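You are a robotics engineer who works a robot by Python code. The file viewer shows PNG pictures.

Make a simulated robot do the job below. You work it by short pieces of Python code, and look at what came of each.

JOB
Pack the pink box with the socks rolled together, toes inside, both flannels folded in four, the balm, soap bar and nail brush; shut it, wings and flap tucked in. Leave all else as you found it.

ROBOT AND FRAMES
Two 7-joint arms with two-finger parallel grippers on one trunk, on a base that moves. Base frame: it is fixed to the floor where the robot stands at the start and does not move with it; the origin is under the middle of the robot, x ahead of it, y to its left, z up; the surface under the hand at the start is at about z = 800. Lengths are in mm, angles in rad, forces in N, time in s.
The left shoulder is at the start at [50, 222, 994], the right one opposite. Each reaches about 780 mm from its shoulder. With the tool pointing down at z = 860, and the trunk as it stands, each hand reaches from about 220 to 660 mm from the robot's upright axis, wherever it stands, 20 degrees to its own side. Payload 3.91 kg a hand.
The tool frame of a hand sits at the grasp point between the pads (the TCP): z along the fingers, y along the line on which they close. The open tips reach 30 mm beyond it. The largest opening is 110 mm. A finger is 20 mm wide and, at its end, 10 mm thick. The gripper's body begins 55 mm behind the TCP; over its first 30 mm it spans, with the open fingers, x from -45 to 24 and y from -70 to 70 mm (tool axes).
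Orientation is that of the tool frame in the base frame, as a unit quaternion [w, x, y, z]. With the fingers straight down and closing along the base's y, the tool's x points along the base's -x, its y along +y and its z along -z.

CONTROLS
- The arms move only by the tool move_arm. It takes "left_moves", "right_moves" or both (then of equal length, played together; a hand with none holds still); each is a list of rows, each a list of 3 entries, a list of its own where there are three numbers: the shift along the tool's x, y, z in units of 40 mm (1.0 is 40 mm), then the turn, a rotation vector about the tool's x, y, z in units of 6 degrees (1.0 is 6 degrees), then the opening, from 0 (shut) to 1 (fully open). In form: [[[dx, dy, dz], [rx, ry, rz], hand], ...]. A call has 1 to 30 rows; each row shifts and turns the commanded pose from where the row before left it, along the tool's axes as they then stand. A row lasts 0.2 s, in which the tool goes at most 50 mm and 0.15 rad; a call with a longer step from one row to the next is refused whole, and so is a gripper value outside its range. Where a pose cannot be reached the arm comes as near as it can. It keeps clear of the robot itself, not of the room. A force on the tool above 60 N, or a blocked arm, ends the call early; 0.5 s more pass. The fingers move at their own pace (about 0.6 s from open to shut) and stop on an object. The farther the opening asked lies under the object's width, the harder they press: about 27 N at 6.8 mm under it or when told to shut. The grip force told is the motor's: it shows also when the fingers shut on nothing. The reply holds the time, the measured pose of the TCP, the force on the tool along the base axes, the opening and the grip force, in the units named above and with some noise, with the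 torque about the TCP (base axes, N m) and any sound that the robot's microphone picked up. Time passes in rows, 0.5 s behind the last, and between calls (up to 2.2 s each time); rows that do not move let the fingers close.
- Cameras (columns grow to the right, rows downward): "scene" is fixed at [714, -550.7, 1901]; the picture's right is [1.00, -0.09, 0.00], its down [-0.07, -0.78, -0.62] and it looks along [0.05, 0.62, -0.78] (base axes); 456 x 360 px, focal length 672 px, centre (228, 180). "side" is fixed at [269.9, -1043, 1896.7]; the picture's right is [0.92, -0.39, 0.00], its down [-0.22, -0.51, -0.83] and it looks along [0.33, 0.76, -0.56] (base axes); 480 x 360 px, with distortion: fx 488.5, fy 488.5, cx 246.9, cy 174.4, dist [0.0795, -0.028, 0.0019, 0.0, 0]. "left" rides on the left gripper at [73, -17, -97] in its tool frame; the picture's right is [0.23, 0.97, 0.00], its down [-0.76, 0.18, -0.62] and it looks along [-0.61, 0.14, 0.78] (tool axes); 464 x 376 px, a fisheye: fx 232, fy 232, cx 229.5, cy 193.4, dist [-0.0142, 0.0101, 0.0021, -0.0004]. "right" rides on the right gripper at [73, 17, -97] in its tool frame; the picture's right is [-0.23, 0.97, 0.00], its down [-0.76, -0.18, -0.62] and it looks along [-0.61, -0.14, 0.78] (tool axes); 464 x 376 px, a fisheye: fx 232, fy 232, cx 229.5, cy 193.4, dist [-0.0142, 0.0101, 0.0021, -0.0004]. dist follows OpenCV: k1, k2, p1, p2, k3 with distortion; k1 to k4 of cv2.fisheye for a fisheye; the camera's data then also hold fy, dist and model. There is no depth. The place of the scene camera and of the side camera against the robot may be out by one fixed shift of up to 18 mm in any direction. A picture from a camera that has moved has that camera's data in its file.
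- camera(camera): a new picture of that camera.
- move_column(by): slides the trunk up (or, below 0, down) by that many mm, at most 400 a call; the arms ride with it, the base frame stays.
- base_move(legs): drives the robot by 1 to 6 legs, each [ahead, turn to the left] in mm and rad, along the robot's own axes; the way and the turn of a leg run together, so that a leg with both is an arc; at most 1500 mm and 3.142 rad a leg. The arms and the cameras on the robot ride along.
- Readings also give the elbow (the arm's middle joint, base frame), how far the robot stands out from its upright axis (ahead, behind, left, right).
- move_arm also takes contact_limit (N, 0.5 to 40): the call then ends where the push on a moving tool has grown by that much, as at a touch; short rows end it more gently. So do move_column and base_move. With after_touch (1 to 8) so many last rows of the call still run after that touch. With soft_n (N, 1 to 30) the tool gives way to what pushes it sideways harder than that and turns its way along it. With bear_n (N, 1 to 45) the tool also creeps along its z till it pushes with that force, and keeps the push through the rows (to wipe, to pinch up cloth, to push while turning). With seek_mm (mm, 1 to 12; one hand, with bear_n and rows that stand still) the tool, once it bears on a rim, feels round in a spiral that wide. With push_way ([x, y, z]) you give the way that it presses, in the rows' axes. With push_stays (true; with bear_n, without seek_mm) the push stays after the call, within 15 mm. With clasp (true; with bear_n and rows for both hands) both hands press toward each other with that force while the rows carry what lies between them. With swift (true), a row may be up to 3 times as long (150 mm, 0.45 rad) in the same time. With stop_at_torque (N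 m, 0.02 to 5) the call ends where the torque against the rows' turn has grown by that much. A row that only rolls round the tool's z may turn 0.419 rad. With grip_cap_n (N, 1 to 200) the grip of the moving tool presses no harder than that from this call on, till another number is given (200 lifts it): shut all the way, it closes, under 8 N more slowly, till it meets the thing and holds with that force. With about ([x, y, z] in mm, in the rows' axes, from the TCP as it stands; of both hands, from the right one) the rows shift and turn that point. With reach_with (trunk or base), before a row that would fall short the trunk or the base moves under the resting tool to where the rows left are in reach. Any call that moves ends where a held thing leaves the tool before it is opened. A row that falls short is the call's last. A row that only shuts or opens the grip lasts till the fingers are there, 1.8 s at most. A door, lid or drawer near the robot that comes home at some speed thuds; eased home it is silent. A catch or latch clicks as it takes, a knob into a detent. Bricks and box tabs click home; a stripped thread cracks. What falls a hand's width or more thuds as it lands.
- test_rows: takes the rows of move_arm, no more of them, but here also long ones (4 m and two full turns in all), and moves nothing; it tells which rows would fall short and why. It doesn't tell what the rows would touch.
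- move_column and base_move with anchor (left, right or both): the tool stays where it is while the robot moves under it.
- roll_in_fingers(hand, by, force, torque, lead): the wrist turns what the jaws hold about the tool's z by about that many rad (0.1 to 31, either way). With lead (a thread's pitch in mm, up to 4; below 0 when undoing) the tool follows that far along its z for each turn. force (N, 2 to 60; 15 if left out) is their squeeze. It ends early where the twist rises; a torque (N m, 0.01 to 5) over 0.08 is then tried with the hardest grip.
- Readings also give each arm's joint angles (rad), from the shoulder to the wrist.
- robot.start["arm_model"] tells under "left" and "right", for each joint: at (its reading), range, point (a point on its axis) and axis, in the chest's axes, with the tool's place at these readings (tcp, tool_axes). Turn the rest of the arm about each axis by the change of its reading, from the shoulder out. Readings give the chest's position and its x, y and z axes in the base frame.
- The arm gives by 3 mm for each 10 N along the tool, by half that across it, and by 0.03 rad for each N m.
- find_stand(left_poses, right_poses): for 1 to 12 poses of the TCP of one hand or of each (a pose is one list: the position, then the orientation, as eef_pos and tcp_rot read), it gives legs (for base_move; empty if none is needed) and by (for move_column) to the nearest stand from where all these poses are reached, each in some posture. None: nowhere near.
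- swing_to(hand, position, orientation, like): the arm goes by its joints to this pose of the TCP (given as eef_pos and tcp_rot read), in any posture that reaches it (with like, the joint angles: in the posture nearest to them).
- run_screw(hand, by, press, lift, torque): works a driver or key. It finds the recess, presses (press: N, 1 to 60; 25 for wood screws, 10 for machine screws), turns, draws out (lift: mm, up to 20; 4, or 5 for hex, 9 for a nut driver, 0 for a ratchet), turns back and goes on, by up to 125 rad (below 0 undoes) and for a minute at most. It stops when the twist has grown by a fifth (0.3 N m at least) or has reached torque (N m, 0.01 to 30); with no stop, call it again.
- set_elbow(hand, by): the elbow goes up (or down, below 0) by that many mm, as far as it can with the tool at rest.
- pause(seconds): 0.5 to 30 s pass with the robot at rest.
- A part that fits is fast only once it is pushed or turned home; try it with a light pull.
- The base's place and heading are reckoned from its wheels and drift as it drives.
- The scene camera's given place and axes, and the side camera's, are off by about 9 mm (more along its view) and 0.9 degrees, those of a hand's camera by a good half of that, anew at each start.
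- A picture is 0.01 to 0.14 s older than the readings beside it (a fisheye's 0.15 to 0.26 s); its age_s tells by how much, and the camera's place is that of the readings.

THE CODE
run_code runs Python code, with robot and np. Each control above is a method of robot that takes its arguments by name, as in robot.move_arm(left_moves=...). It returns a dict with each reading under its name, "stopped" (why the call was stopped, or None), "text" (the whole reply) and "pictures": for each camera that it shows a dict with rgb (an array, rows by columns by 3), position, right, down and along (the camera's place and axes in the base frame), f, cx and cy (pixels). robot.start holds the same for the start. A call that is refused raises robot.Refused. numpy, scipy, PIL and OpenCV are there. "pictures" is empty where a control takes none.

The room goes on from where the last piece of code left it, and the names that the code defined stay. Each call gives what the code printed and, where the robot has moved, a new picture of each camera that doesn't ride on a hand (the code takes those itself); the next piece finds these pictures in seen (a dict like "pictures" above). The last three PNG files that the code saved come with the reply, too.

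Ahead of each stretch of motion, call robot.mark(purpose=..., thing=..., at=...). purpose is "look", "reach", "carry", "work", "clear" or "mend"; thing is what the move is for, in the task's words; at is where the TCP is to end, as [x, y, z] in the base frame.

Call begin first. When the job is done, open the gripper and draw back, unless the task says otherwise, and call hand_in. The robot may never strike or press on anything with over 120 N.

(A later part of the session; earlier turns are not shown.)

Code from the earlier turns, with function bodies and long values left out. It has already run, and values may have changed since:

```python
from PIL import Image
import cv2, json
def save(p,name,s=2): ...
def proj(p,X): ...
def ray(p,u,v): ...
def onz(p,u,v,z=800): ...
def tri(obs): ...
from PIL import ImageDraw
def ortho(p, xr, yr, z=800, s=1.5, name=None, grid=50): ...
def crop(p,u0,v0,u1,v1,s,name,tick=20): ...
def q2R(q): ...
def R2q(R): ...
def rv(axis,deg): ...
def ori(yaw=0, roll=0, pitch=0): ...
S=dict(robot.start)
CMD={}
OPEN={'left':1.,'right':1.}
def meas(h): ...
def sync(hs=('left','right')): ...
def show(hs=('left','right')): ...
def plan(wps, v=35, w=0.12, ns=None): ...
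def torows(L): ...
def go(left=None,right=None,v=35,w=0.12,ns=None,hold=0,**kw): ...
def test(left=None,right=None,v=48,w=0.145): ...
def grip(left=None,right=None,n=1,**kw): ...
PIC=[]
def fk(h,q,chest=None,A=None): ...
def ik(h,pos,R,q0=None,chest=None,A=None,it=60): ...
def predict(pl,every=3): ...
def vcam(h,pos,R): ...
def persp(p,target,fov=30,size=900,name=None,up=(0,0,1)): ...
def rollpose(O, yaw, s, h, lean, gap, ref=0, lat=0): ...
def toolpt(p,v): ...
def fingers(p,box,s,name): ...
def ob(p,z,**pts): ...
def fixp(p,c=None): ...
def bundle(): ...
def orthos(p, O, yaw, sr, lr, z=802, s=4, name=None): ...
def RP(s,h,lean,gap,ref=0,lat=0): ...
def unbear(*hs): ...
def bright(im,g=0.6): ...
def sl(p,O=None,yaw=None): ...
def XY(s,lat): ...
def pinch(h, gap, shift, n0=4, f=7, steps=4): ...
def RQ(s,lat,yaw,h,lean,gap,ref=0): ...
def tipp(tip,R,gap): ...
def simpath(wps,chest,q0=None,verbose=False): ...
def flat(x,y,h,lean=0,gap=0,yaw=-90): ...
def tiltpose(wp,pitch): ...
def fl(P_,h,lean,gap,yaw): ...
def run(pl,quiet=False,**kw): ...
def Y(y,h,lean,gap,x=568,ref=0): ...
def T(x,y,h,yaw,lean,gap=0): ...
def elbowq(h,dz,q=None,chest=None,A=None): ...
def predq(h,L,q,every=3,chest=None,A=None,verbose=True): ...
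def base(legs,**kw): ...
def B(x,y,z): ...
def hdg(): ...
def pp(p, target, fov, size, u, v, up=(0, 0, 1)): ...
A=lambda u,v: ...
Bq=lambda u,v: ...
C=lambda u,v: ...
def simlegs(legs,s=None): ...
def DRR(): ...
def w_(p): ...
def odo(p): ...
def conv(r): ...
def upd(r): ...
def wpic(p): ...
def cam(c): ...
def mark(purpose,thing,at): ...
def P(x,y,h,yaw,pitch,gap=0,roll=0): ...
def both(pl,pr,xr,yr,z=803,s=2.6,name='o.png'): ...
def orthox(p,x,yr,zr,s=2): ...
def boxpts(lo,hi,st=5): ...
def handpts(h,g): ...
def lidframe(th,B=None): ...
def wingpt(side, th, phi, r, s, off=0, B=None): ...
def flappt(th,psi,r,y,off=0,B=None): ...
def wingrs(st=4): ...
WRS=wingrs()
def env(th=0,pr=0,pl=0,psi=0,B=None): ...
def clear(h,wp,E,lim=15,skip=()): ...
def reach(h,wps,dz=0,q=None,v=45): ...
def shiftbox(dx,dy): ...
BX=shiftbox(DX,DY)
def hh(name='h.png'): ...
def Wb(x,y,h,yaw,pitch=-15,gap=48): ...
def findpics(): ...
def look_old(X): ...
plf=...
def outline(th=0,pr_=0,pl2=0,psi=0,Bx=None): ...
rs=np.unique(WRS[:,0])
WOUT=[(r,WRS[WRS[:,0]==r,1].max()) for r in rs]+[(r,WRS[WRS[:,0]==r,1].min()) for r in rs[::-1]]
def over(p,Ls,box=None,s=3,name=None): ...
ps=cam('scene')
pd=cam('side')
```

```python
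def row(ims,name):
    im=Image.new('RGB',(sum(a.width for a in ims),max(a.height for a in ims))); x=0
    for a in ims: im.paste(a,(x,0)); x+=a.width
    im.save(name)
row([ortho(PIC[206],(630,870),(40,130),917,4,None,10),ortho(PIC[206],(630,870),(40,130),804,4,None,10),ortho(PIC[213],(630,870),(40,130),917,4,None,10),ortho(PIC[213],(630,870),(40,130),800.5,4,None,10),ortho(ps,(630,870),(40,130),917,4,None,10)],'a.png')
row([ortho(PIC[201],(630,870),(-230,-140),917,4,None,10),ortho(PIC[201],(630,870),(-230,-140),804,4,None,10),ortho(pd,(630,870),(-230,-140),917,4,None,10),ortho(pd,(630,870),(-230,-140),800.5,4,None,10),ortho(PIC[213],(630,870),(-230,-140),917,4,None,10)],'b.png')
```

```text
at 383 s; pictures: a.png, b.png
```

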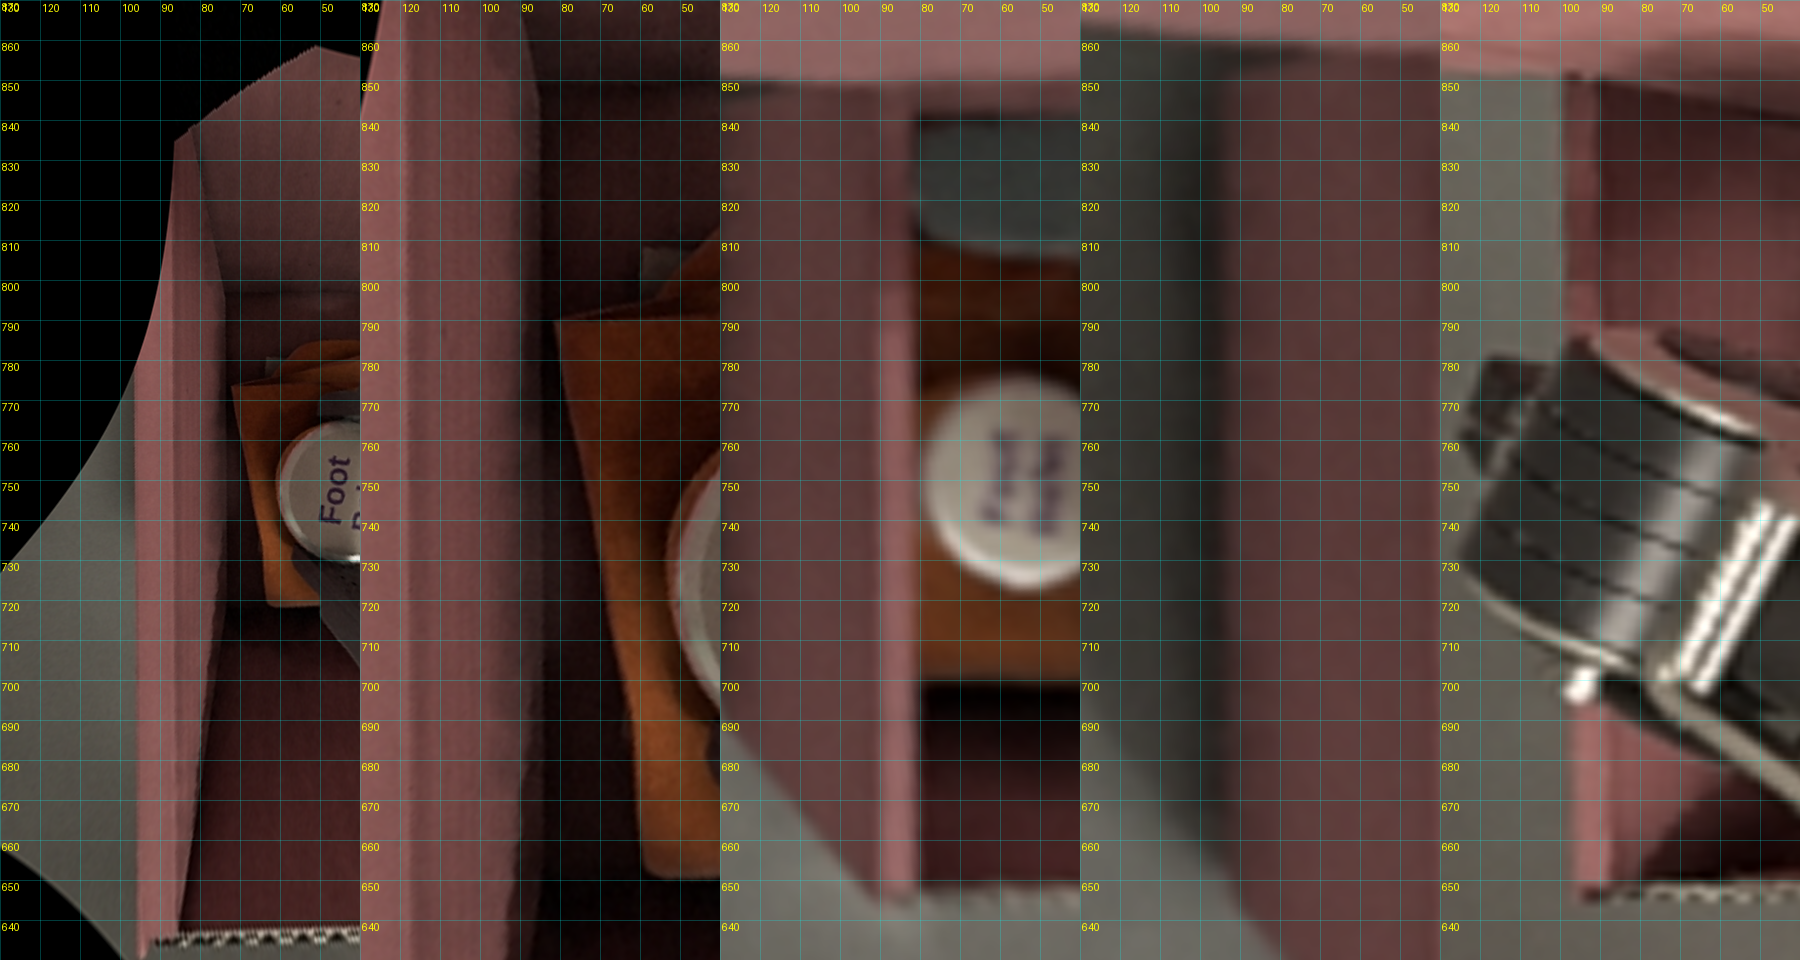

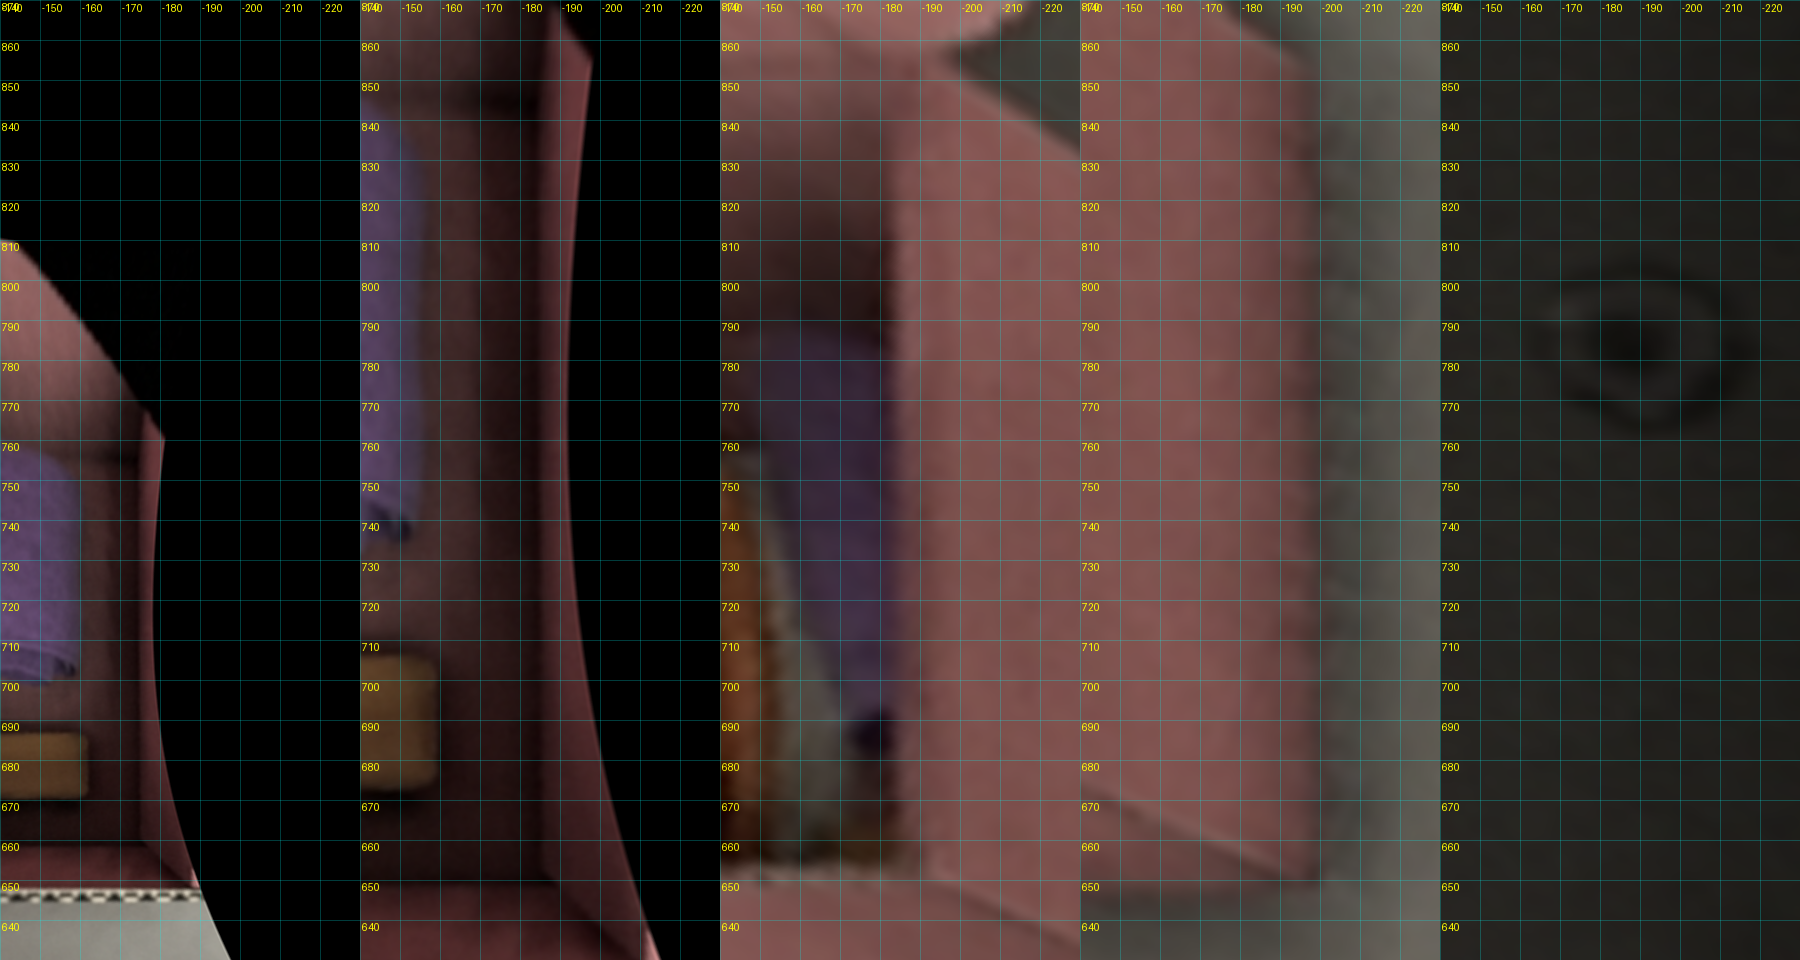

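```python
def enh(im,sig=25,g=5):
    a=np.asarray(im).astype(np.float32).mean(2); b=cv2.GaussianBlur(a,(0,0),2); m=cv2.GaussianBlur(a,(0,0),sig)
    return Image.fromarray(np.clip(128+g*128*(b-m)/(m+5),0,255).astype(np.uint8)).convert('RGB')
def lidview(p,x=851,yr=(-310,210),zr=(880,1220),s=2,e=True,dx=0,dy=0):
    H=int((zr[1]-zr[0])*s); W=int((yr[1]-yr[0])*s)
    zs=zr[1]-(np.arange(H)+.5)/s; ys=yr[1]-(np.arange(W)+.5)/s
    Z,Y=np.meshgrid(zs,ys,indexing='ij')
    uv=proj(p,np.stack([np.full(Z.size,x+dx),Y.ravel()+dy,Z.ravel()],-1)).astype(np.float32)
    im=Image.fromarray(cv2.remap(np.asarray(p['rgb']).astype(np.uint8),uv[:,0].reshape(H,W),uv[:,1].reshape(H,W),cv2.INTER_CUBIC))
    if e: im=enh(im)
    d=ImageDraw.Draw(im,'RGBA')
    for z in range(int(np.ceil(zr[0]/20))*20,zr[1],20):
        r=(zr[1]-z)*s; d.line([0,r,W,r],fill=(0,255,255,40)); d.text((2,r+1),str(z),fill=(255,255,0,255))
    for y in range(int(np.ceil(yr[0]/20))*20,yr[1],20):
        c=(yr[1]-y)*s; d.line([c,0,c,H],fill=(0,255,255,40)); d.text((c+2,2),str(y),fill=(255,255,0,255))
    return im
lidview(pd,852).save('a.png'); lidview(PIC[201],850).save('b.png'); lidview(ps,852).save('c.png')
```

```text
at 383 s; pictures: a.png, b.png, c.png
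```

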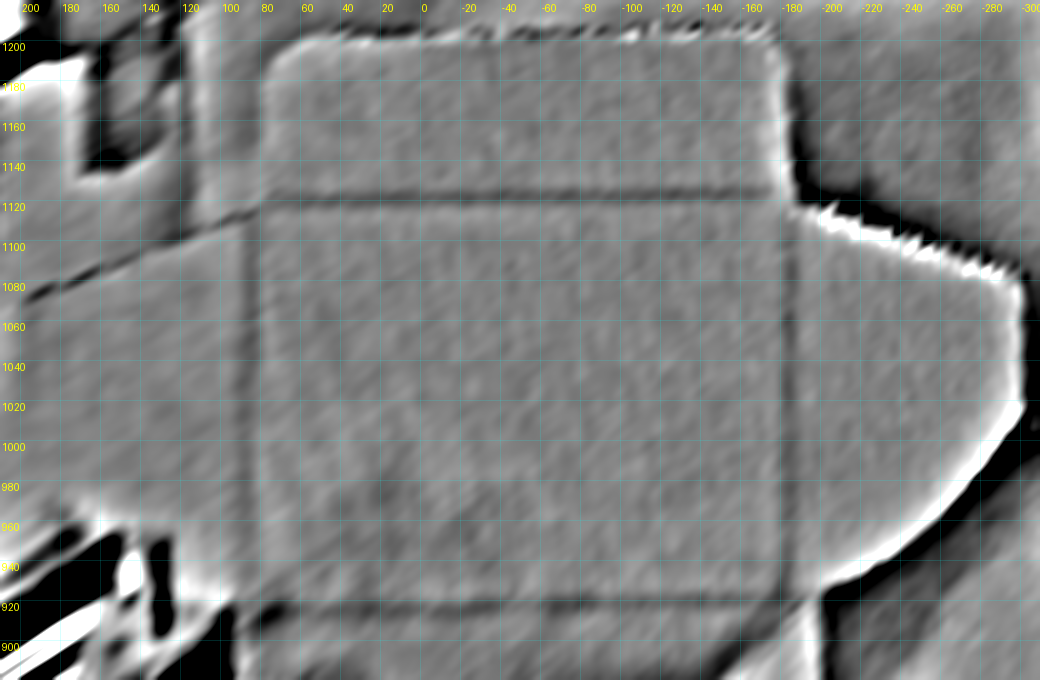

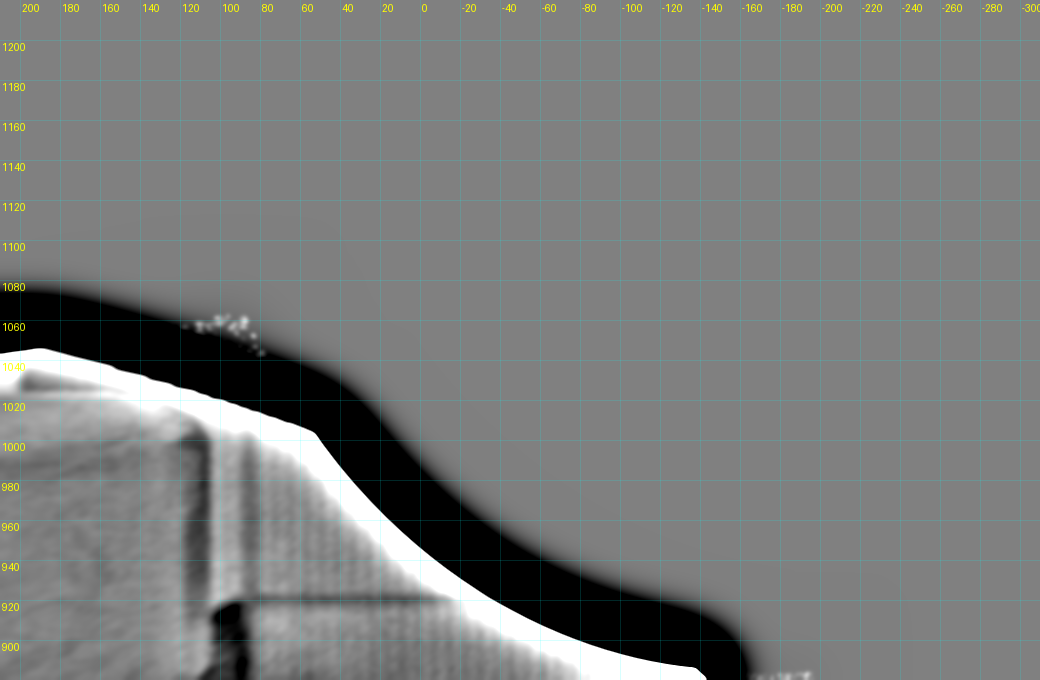

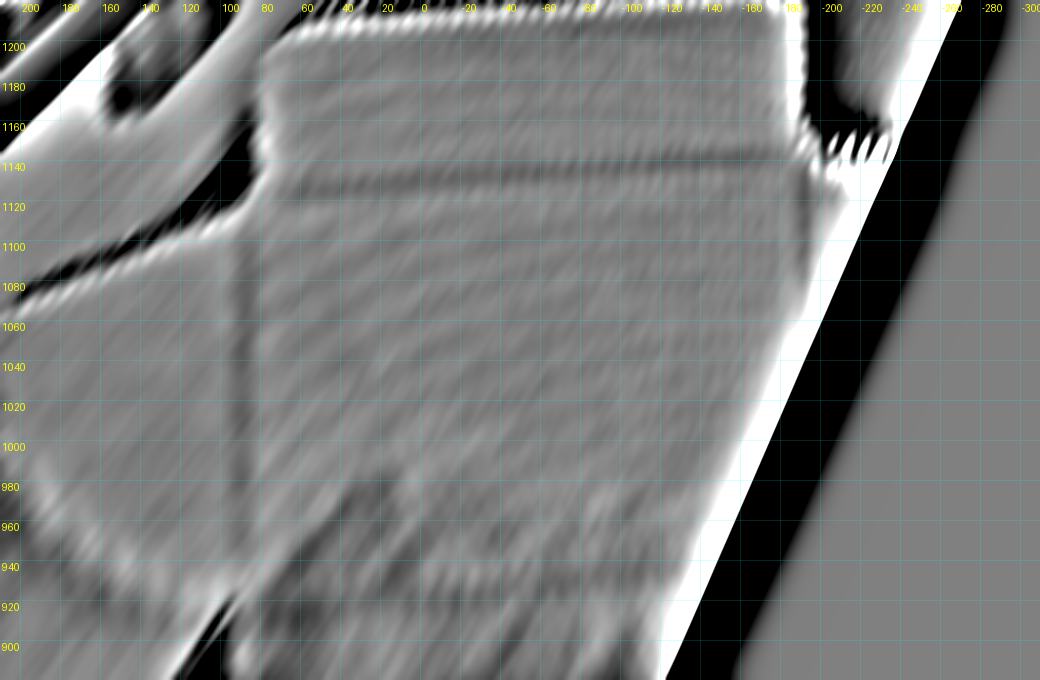

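```python
BX=dict(xf=647.,xb=852.,yr=-186.5,yl=85.5,yro=-195.5,ylo=94.,zr=923.,zh=921.5,L=201.5,FL=80.,wr=-184.,wl=83.)
E0=env()
def flaphand(th,psi,r,y,beta,gap,off=0,extra=0,sg=1):
    # fork on the flap from its right (sg=1) or left side; tips at (r,y); hand turned by 'extra' more than the flap
    tip,d,m=flappt(th,psi,r,y,off); _,d,m=flappt(th,psi+extra,r,y,off); b=np.radians(beta); ey=np.array([0,1.,0])*sg
    z=ey*np.sin(b)-d*np.cos(b); x=d*np.sin(b)+ey*np.cos(b); R=np.stack([x,np.cross(z,x),z],1)
    return tipp(tip,R,gap)
p0,R0=CMD['right']
REL=[(p0,R0,57/110),(p0+[0,0,-2],R0,72/110),(p0+[0,0,-3],R0,84/110)]
IN=flaphand(0,0,47,-152,75,32)
PRE=(IN[0]-IN[1][:,2]*62+[-6,0,0],IN[1],32/110)
WR=[P(738,-30,100,-92,-2,84),P(738,-95,215,-91,-25,60),P(775,-200,345,-90,-60,36),PRE,IN]
sv=dict(CMD); so=dict(OPEN); CMD['right']=(REL[-1][0],R0); OPEN['right']=84/110
pl_=plan({'right':WR},44,0.14,[1.5,3.5,4.5,2.5,2.5]); print(len(pl_['right']))
CMD.update(sv); OPEN.update(so)
q_=predq('right',pl_['right'],np.array(S['right_joint angles']),every=3)
print([(i,clear('right',wp,E0,25)) for i,wp in enumerate(pl_['right']) if clear('right',wp,E0,25)])
FOLD=[flaphand(0,a,47,-152,75,7) for a in np.linspace(0,120,16)]
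predq('right',FOLD,q_,every=3)
for a,wp in zip(np.linspace(0,120,16),FOLD):
    print(a,clear('right',wp,env(0,0,0,a),20,skip=(('f+','flap'),('f-','flap'))),end='; ')
r=robot.test_rows(right_moves=torows(REL[:1]+pl_['right'][1:]+FOLD[1:])); print(r['text'])
```

```text
16
right 0 q [ 1.36  0.02 -1.79  1.04 -1.65  1.27 -0.46] e 0.000 elb [ 590. -259. 1156.] wr [ 738.  -27. 1068.]
right 3 q [ 1.49  0.28 -1.65  1.37 -1.54  1.28 -0.45] e 0.000 elb [ 591. -336. 1198.] wr [ 737.  -89. 1163.]
right 6 q [ 1.49  0.67 -1.43  1.58 -1.3   1.22 -0.69] e 0.000 elb [ 547. -443. 1206.] wr [ 738. -228. 1228.]
right 9 q [ 1.41  0.87 -1.2   1.4  -0.91  1.31 -1.07] e 0.000 elb [ 509. -488. 1197.] wr [ 764. -367. 1256.]
right 12 q [ 1.44  0.61 -1.08  0.74 -0.7   1.55 -1.36] e 0.000 elb [ 556. -428. 1201.] wr [ 841. -422. 1249.]
right 15 q [ 1.4   0.51 -1.08  0.76 -0.69  1.43 -1.36] e 0.000 elb [ 568. -402. 1188.] wr [ 852. -365. 1227.]
  worst 0.000 elb min [ 509. -488. 1156.] max [ 596. -259. 1207.] qmin [ 1.36  0.02 -1.79  0.66 -1.65  1.22 -1.39] qmax [ 1.5   0.87 -1.07  1.58 -0.68  1.57 -0.43]
[(14, ['f+/flap 15', 'f-/flap 17']), (15, ['f+/flap 16', 'f-/flap 16'])]
right 0 q [ 1.4   0.51 -1.08  0.76 -0.69  1.43 -1.36] e 0.000 elb [ 568. -402. 1188.] wr [ 852. -365. 1227.]
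right 3 q [ 1.27  0.67 -1.    1.12 -0.74  1.19 -1.65] e 0.000 elb [ 538. -445. 1162.] wr [ 810. -365. 1218.]
right 6 q [ 1.1   0.76 -0.9   1.34 -0.78  1.02 -2.03] e 0.000 elb [ 511. -467. 1133.] wr [ 775. -365. 1193.]
right 9 q [ 0.92  0.77 -0.76  1.44 -0.79  0.93 -2.48] e 0.000 elb [ 490. -470. 1099.] wr [ 753. -365. 1155.]
right 12 q [ 0.75  0.67 -0.58  1.42 -0.81  0.96 -2.98] e 0.001 elb [ 478. -450. 1059.] wr [ 749. -365. 1112.]
right 15 q [ 0.64  0.04  0.27  1.28 -1.57  1.57 -2.98] e 0.323 elb [ 493. -292.  996.] wr [ 762. -365. 1071.]
  worst 0.323 elb min [ 477. -471.  994.] max [ 568. -292. 1188.] qmin [ 0.61  0.04 -1.08  0.76 -1.57  0.92 -2.98] qmax [ 1.4   0.77  0.27  1.45 -0.69  1.57 -1.36]
0.0 []; 8.0 []; 16.0 []; 24.0 []; 32.0 []; 40.0 []; 48.0 []; 56.0 []; 64.0 []; 72.0 []; 80.0 []; 88.0 []; 96.0 []; 104.0 []; 112.0 ['block/rwing 17']; 120.0 ['body/rwing 12', 'block/rwing 13']; right hand would fall short: row 29, 30 (row 29: joint 7 at its end (1 is at the shoulder); short by 5.0 mm and 0.105 rad; another posture of the arm reaches the last pose; with reach_with the robot looks for a place from which the rows are in reach)
at 383 s; pictures: scene, side
```

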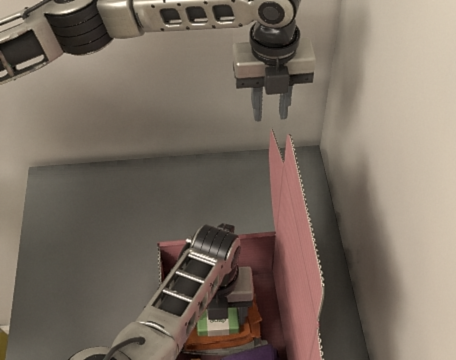

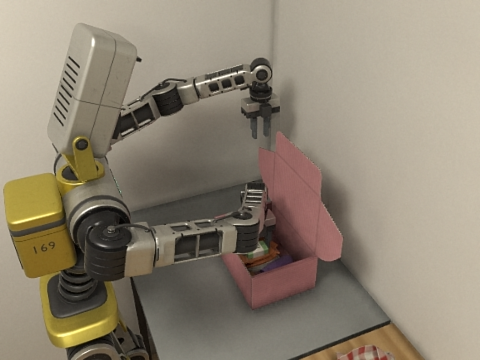

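```python
mark('clear','soap bar',REL[-1][0])
run({'right':REL},quiet=True); print(S['right_finger_gap'])
pl_=plan({'right':WR},44,0.14,[1.5,3.5,4.5,3,3])
mark('reach','flap of the pink box',IN[0]); run(pl_)
pr=cam('right'); plf=cam('left'); ps=cam('scene'); pd=cam('side'); hh()
over(pr,outline(),(60,40,400,280),3,'r.png'); crop(ps,140,110,360,360,4,'s.png')
```

```text
84.2
right p [ 851.7 -178.3 1177.1] err [-0.3   2.68 -0.66] 0.4deg F [2.74, 1.0, 0.2] gap 32.2 gF 0.0 
   q [ 1.39  0.49 -1.03  0.75 -0.74  1.44 -1.35] elb [570.1, -397.7, 1184.0]
t 387.7 stopped None out [660.0, 290.0, 360.0, 420.0] chest [246.9, -54.9, 1223.6] {"right joints allow a turn about the tool's z of": [4.712, -1.745], 'stops so far': 1}
at 388 s; pictures: scene, side, h.png, r.png, s.png
```

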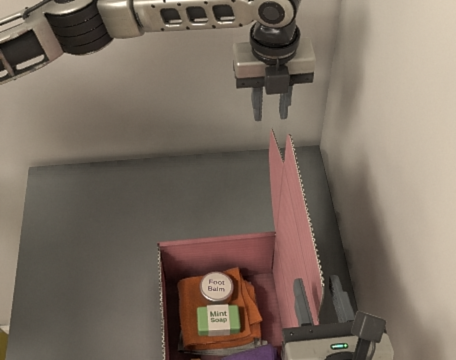

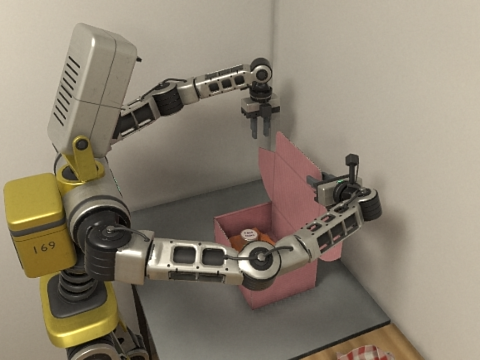

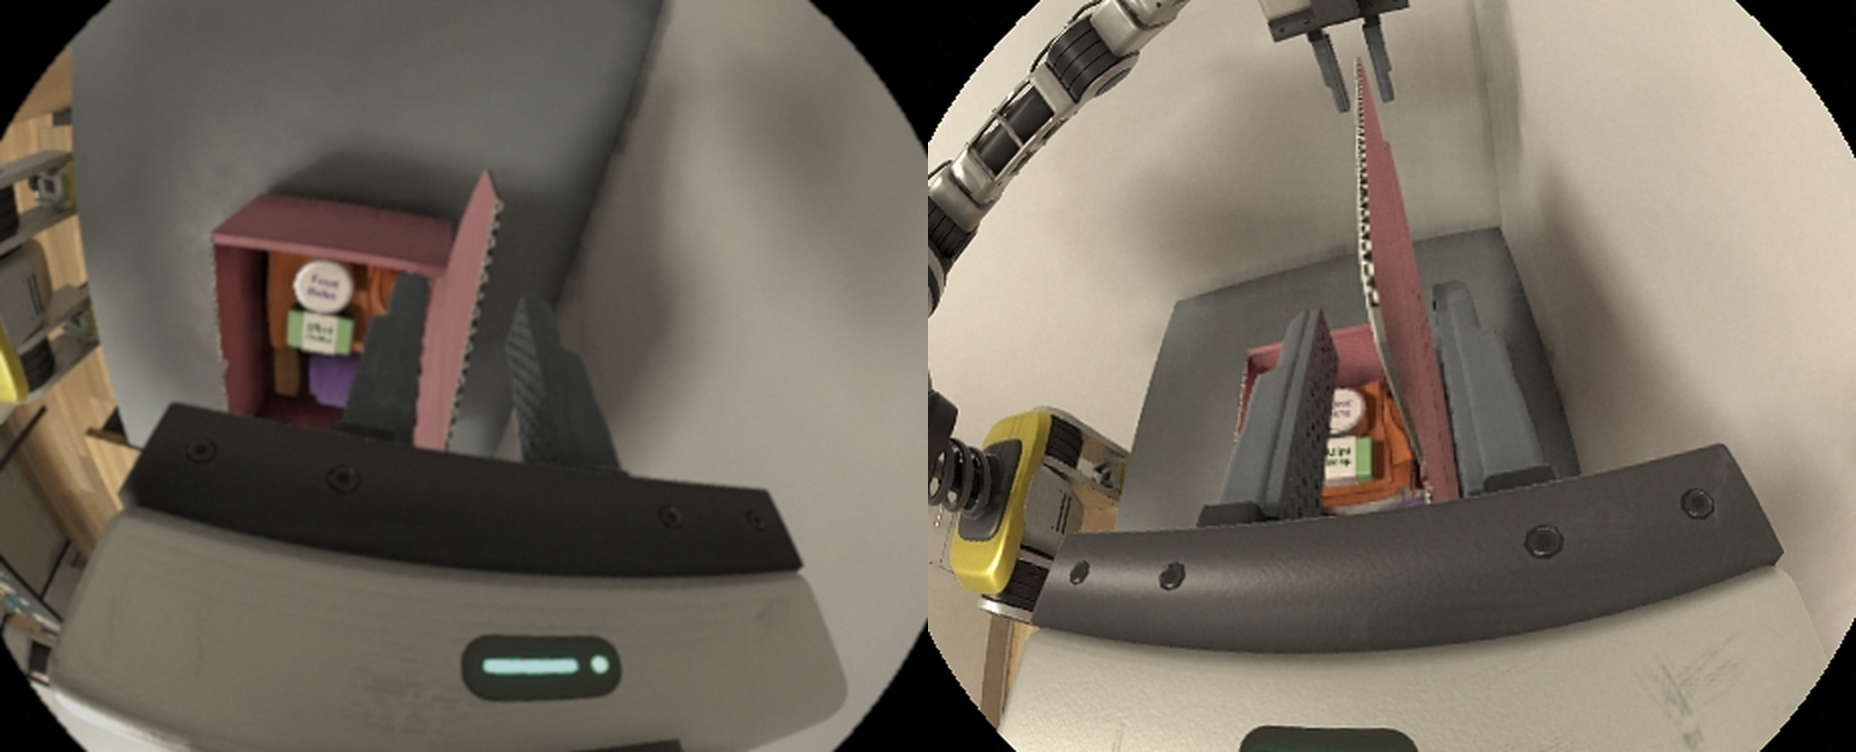

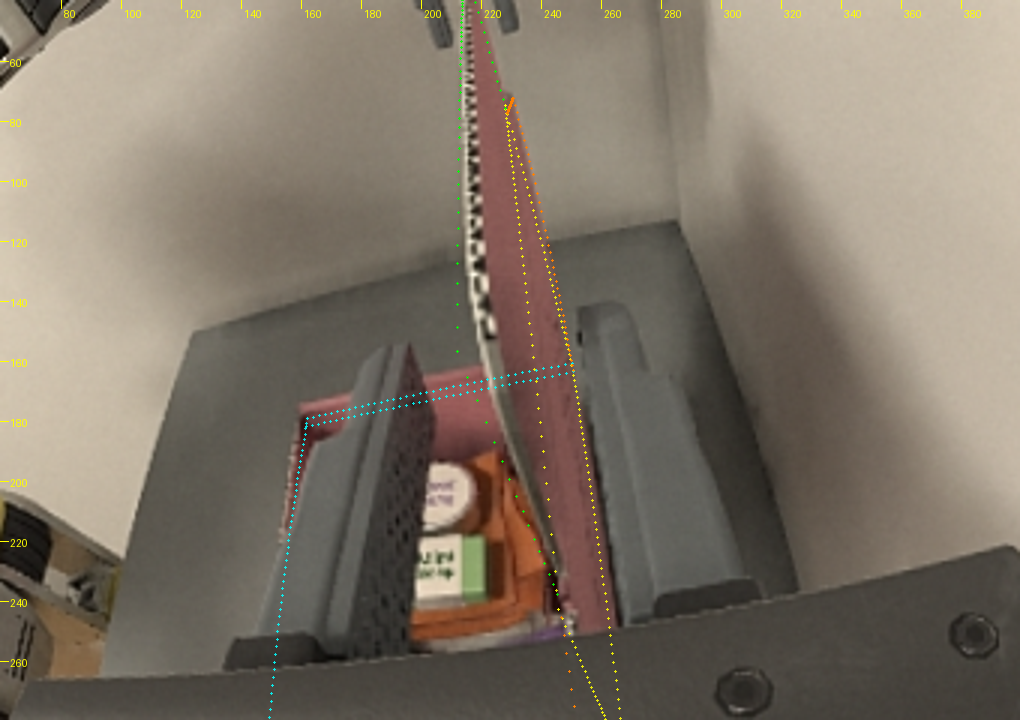

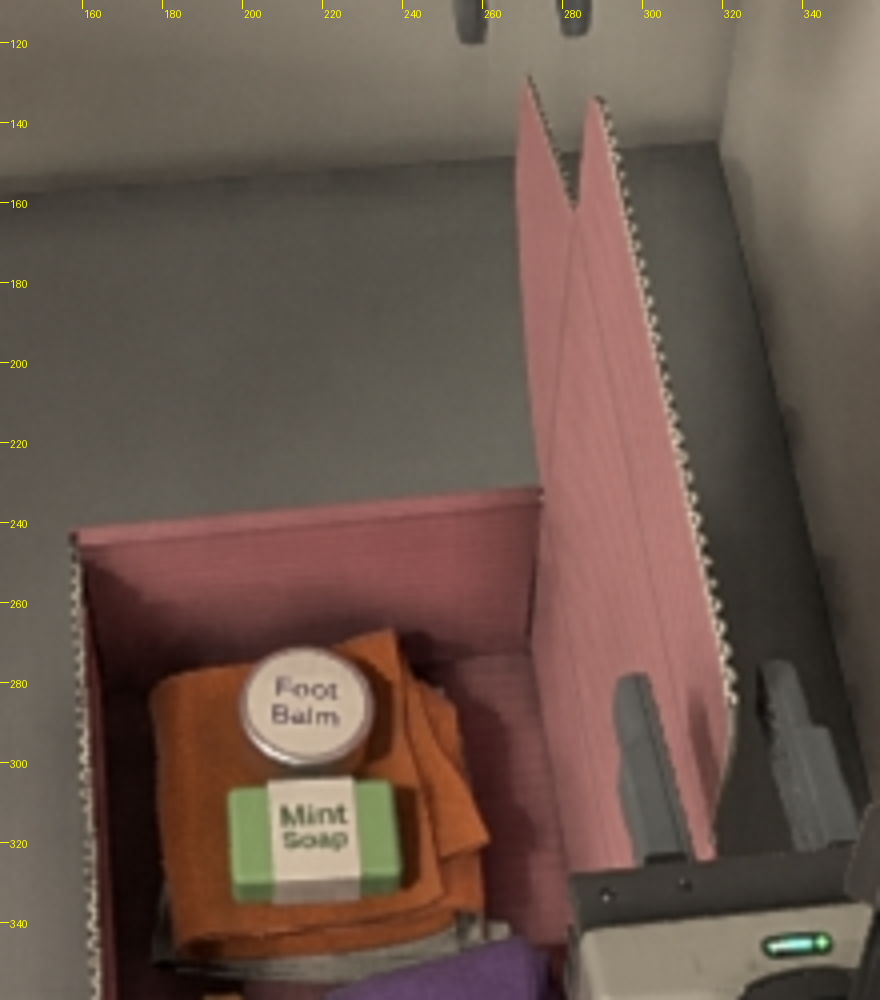

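```python
BX['xb']=852.5
angs=[0,0,3,9,17,25,33,41,49,57,65,73,81,89,96,102,106,108]
gaps=[16,7]+[7]*16
ex=lambda a: -np.interp(a,[75,108],[0,7])
FOLD=[flaphand(0,a,47,-153,75,g,0,ex(a)) for a,g in zip(angs,gaps)]
L=[(CMD['right'][0],CMD['right'][1],OPEN['right'])]+FOLD
r=robot.test_rows(right_moves=torows(L)); print(r['text'])
if 'every' in r['text']:
    mark('work','flap of the pink box',FOLD[-1][0]); run({'right':L})
    pr=cam('right'); plf=cam('left'); ps=cam('scene'); pd=cam('side')
    over(pr,outline(0,0,0,106),(0,0,464,300),3,'r.png'); over(ps,outline(0,0,0,106),(140,110,360,360),4,'s.png'); over(pd,outline(0,0,0,106),(200,115,380,320),5,'d.png')
```

```text
every row is in reach
right p [ 798.9 -180.8 1112. ] err [-1.28  1.18  5.01] 0.7deg F [1.19, -0.24, 9.6] gap 8.0 gF 3.8 
   q [ 0.66  0.52 -0.35  1.39 -1.02  1.1  -3.01] elb [477.4, -415.3, 1027.0]
t 391.7 stopped None out [650.0, 290.0, 360.0, 430.0] chest [246.0, -54.9, 1222.6] {"right joints allow a turn about the tool's z of": [6.283, 0.0], 'stops so far': 1}
at 392 s; pictures: scene, side, r.png, s.png, d.png
```

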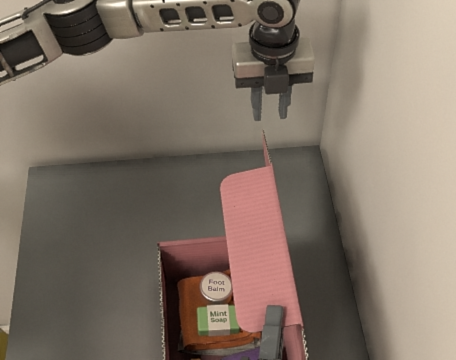

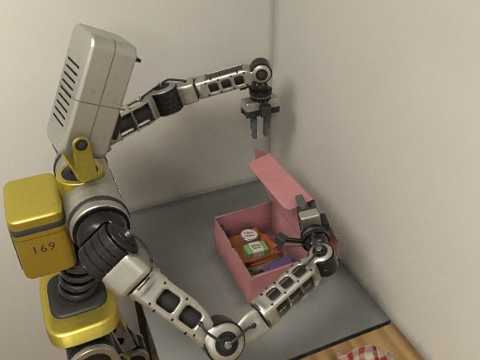

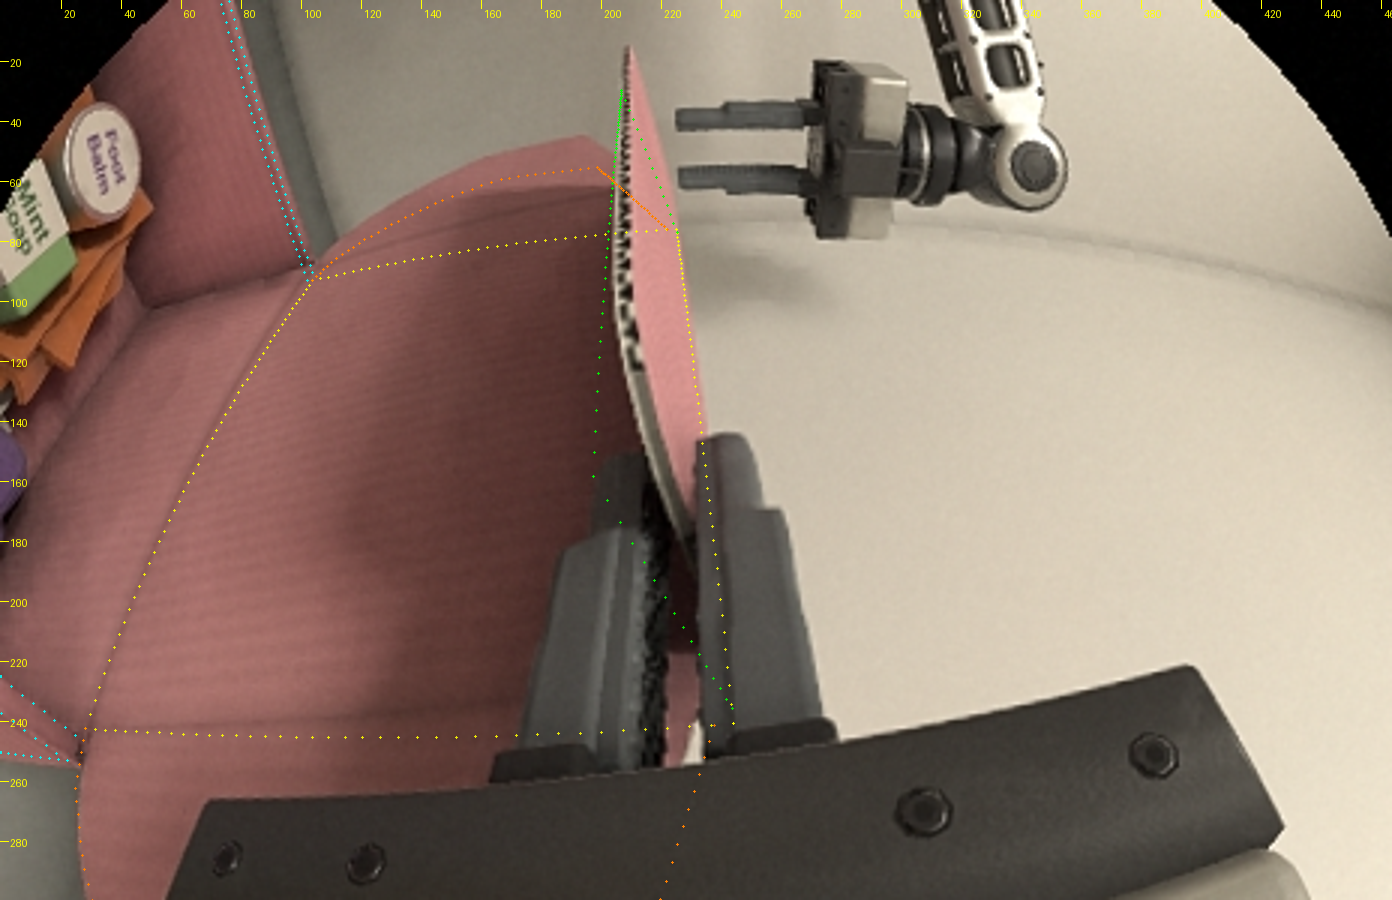

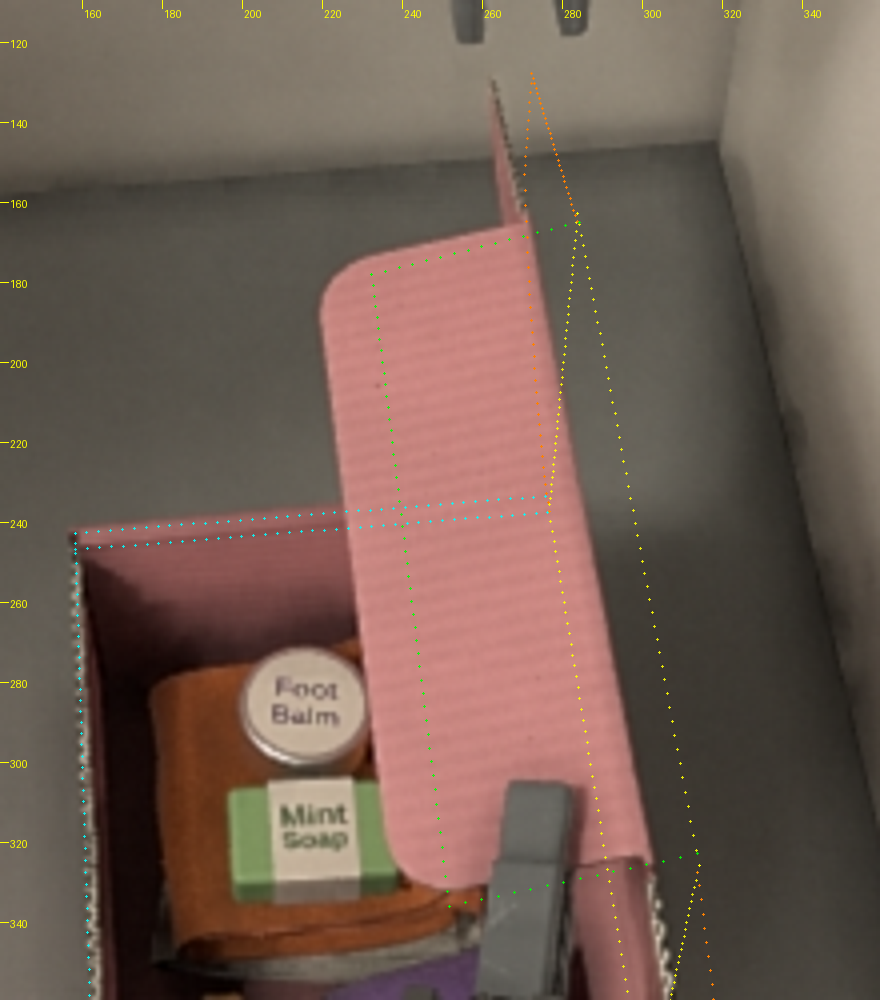

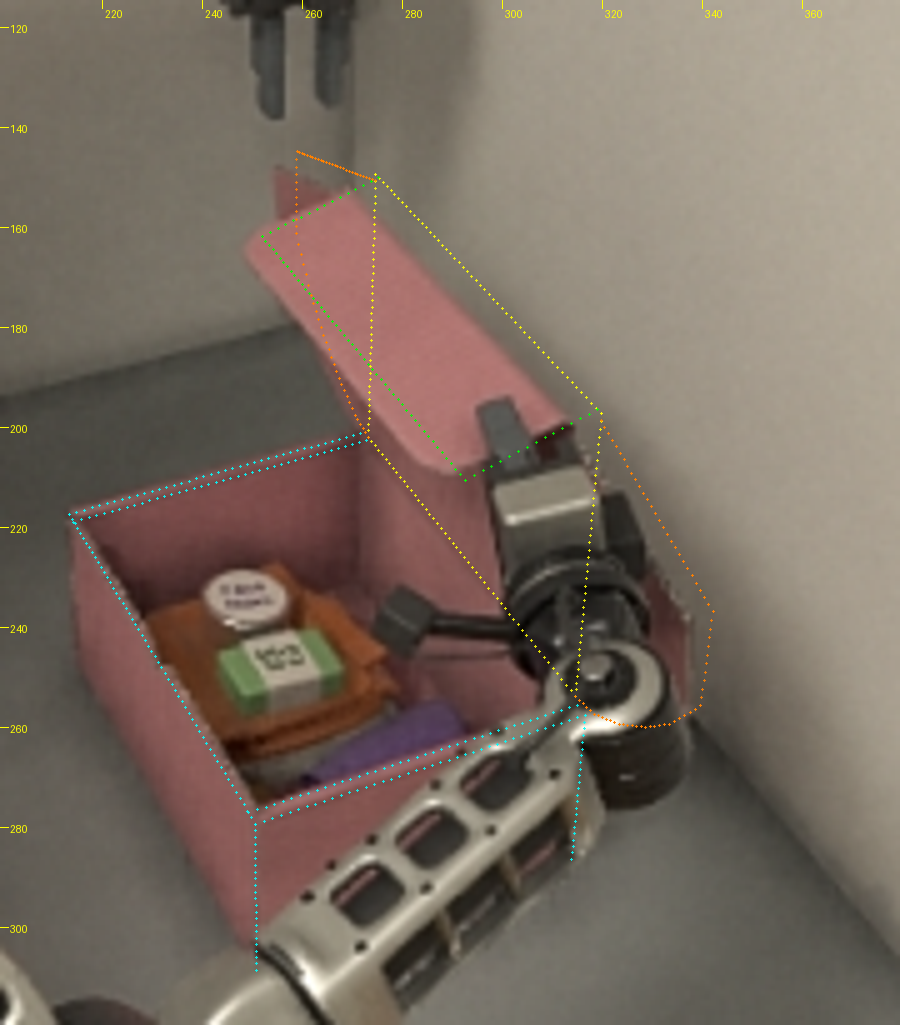

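```python
def sh(dx=0,dy=0,Bx=None):
    b=dict(Bx or BX)
    for k in ('xf','xb'): b[k]+=dx
    for k in ('yr','yl','yro','ylo','wr','wl'): b[k]+=dy
    return b
B1=sh(-1.5,1)
Lo=outline(5.2,0,0,95,B1)
over(pr,Lo,(0,0,464,300),3,'r.png'); over(ps,Lo,(140,110,360,360),4,'s.png'); over(plf,Lo,(90,60,300,240),5,'l.png')
print(clear('right',(*meas('right'),8/110),env(5.2,0,0,95,B1),20))
print(S['right_torque'],S['right_force'])
```

```text
['f+/lid 18', 'f+/flap 0', 'f-/lid 16', 'f-/flap 8', 'body/rwing 19', 'block/rwing 6']
[0.0, -0.53, 0.4] [1.19, -0.24, 9.6]
at 392 s; pictures: r.png, s.png, l.png
```

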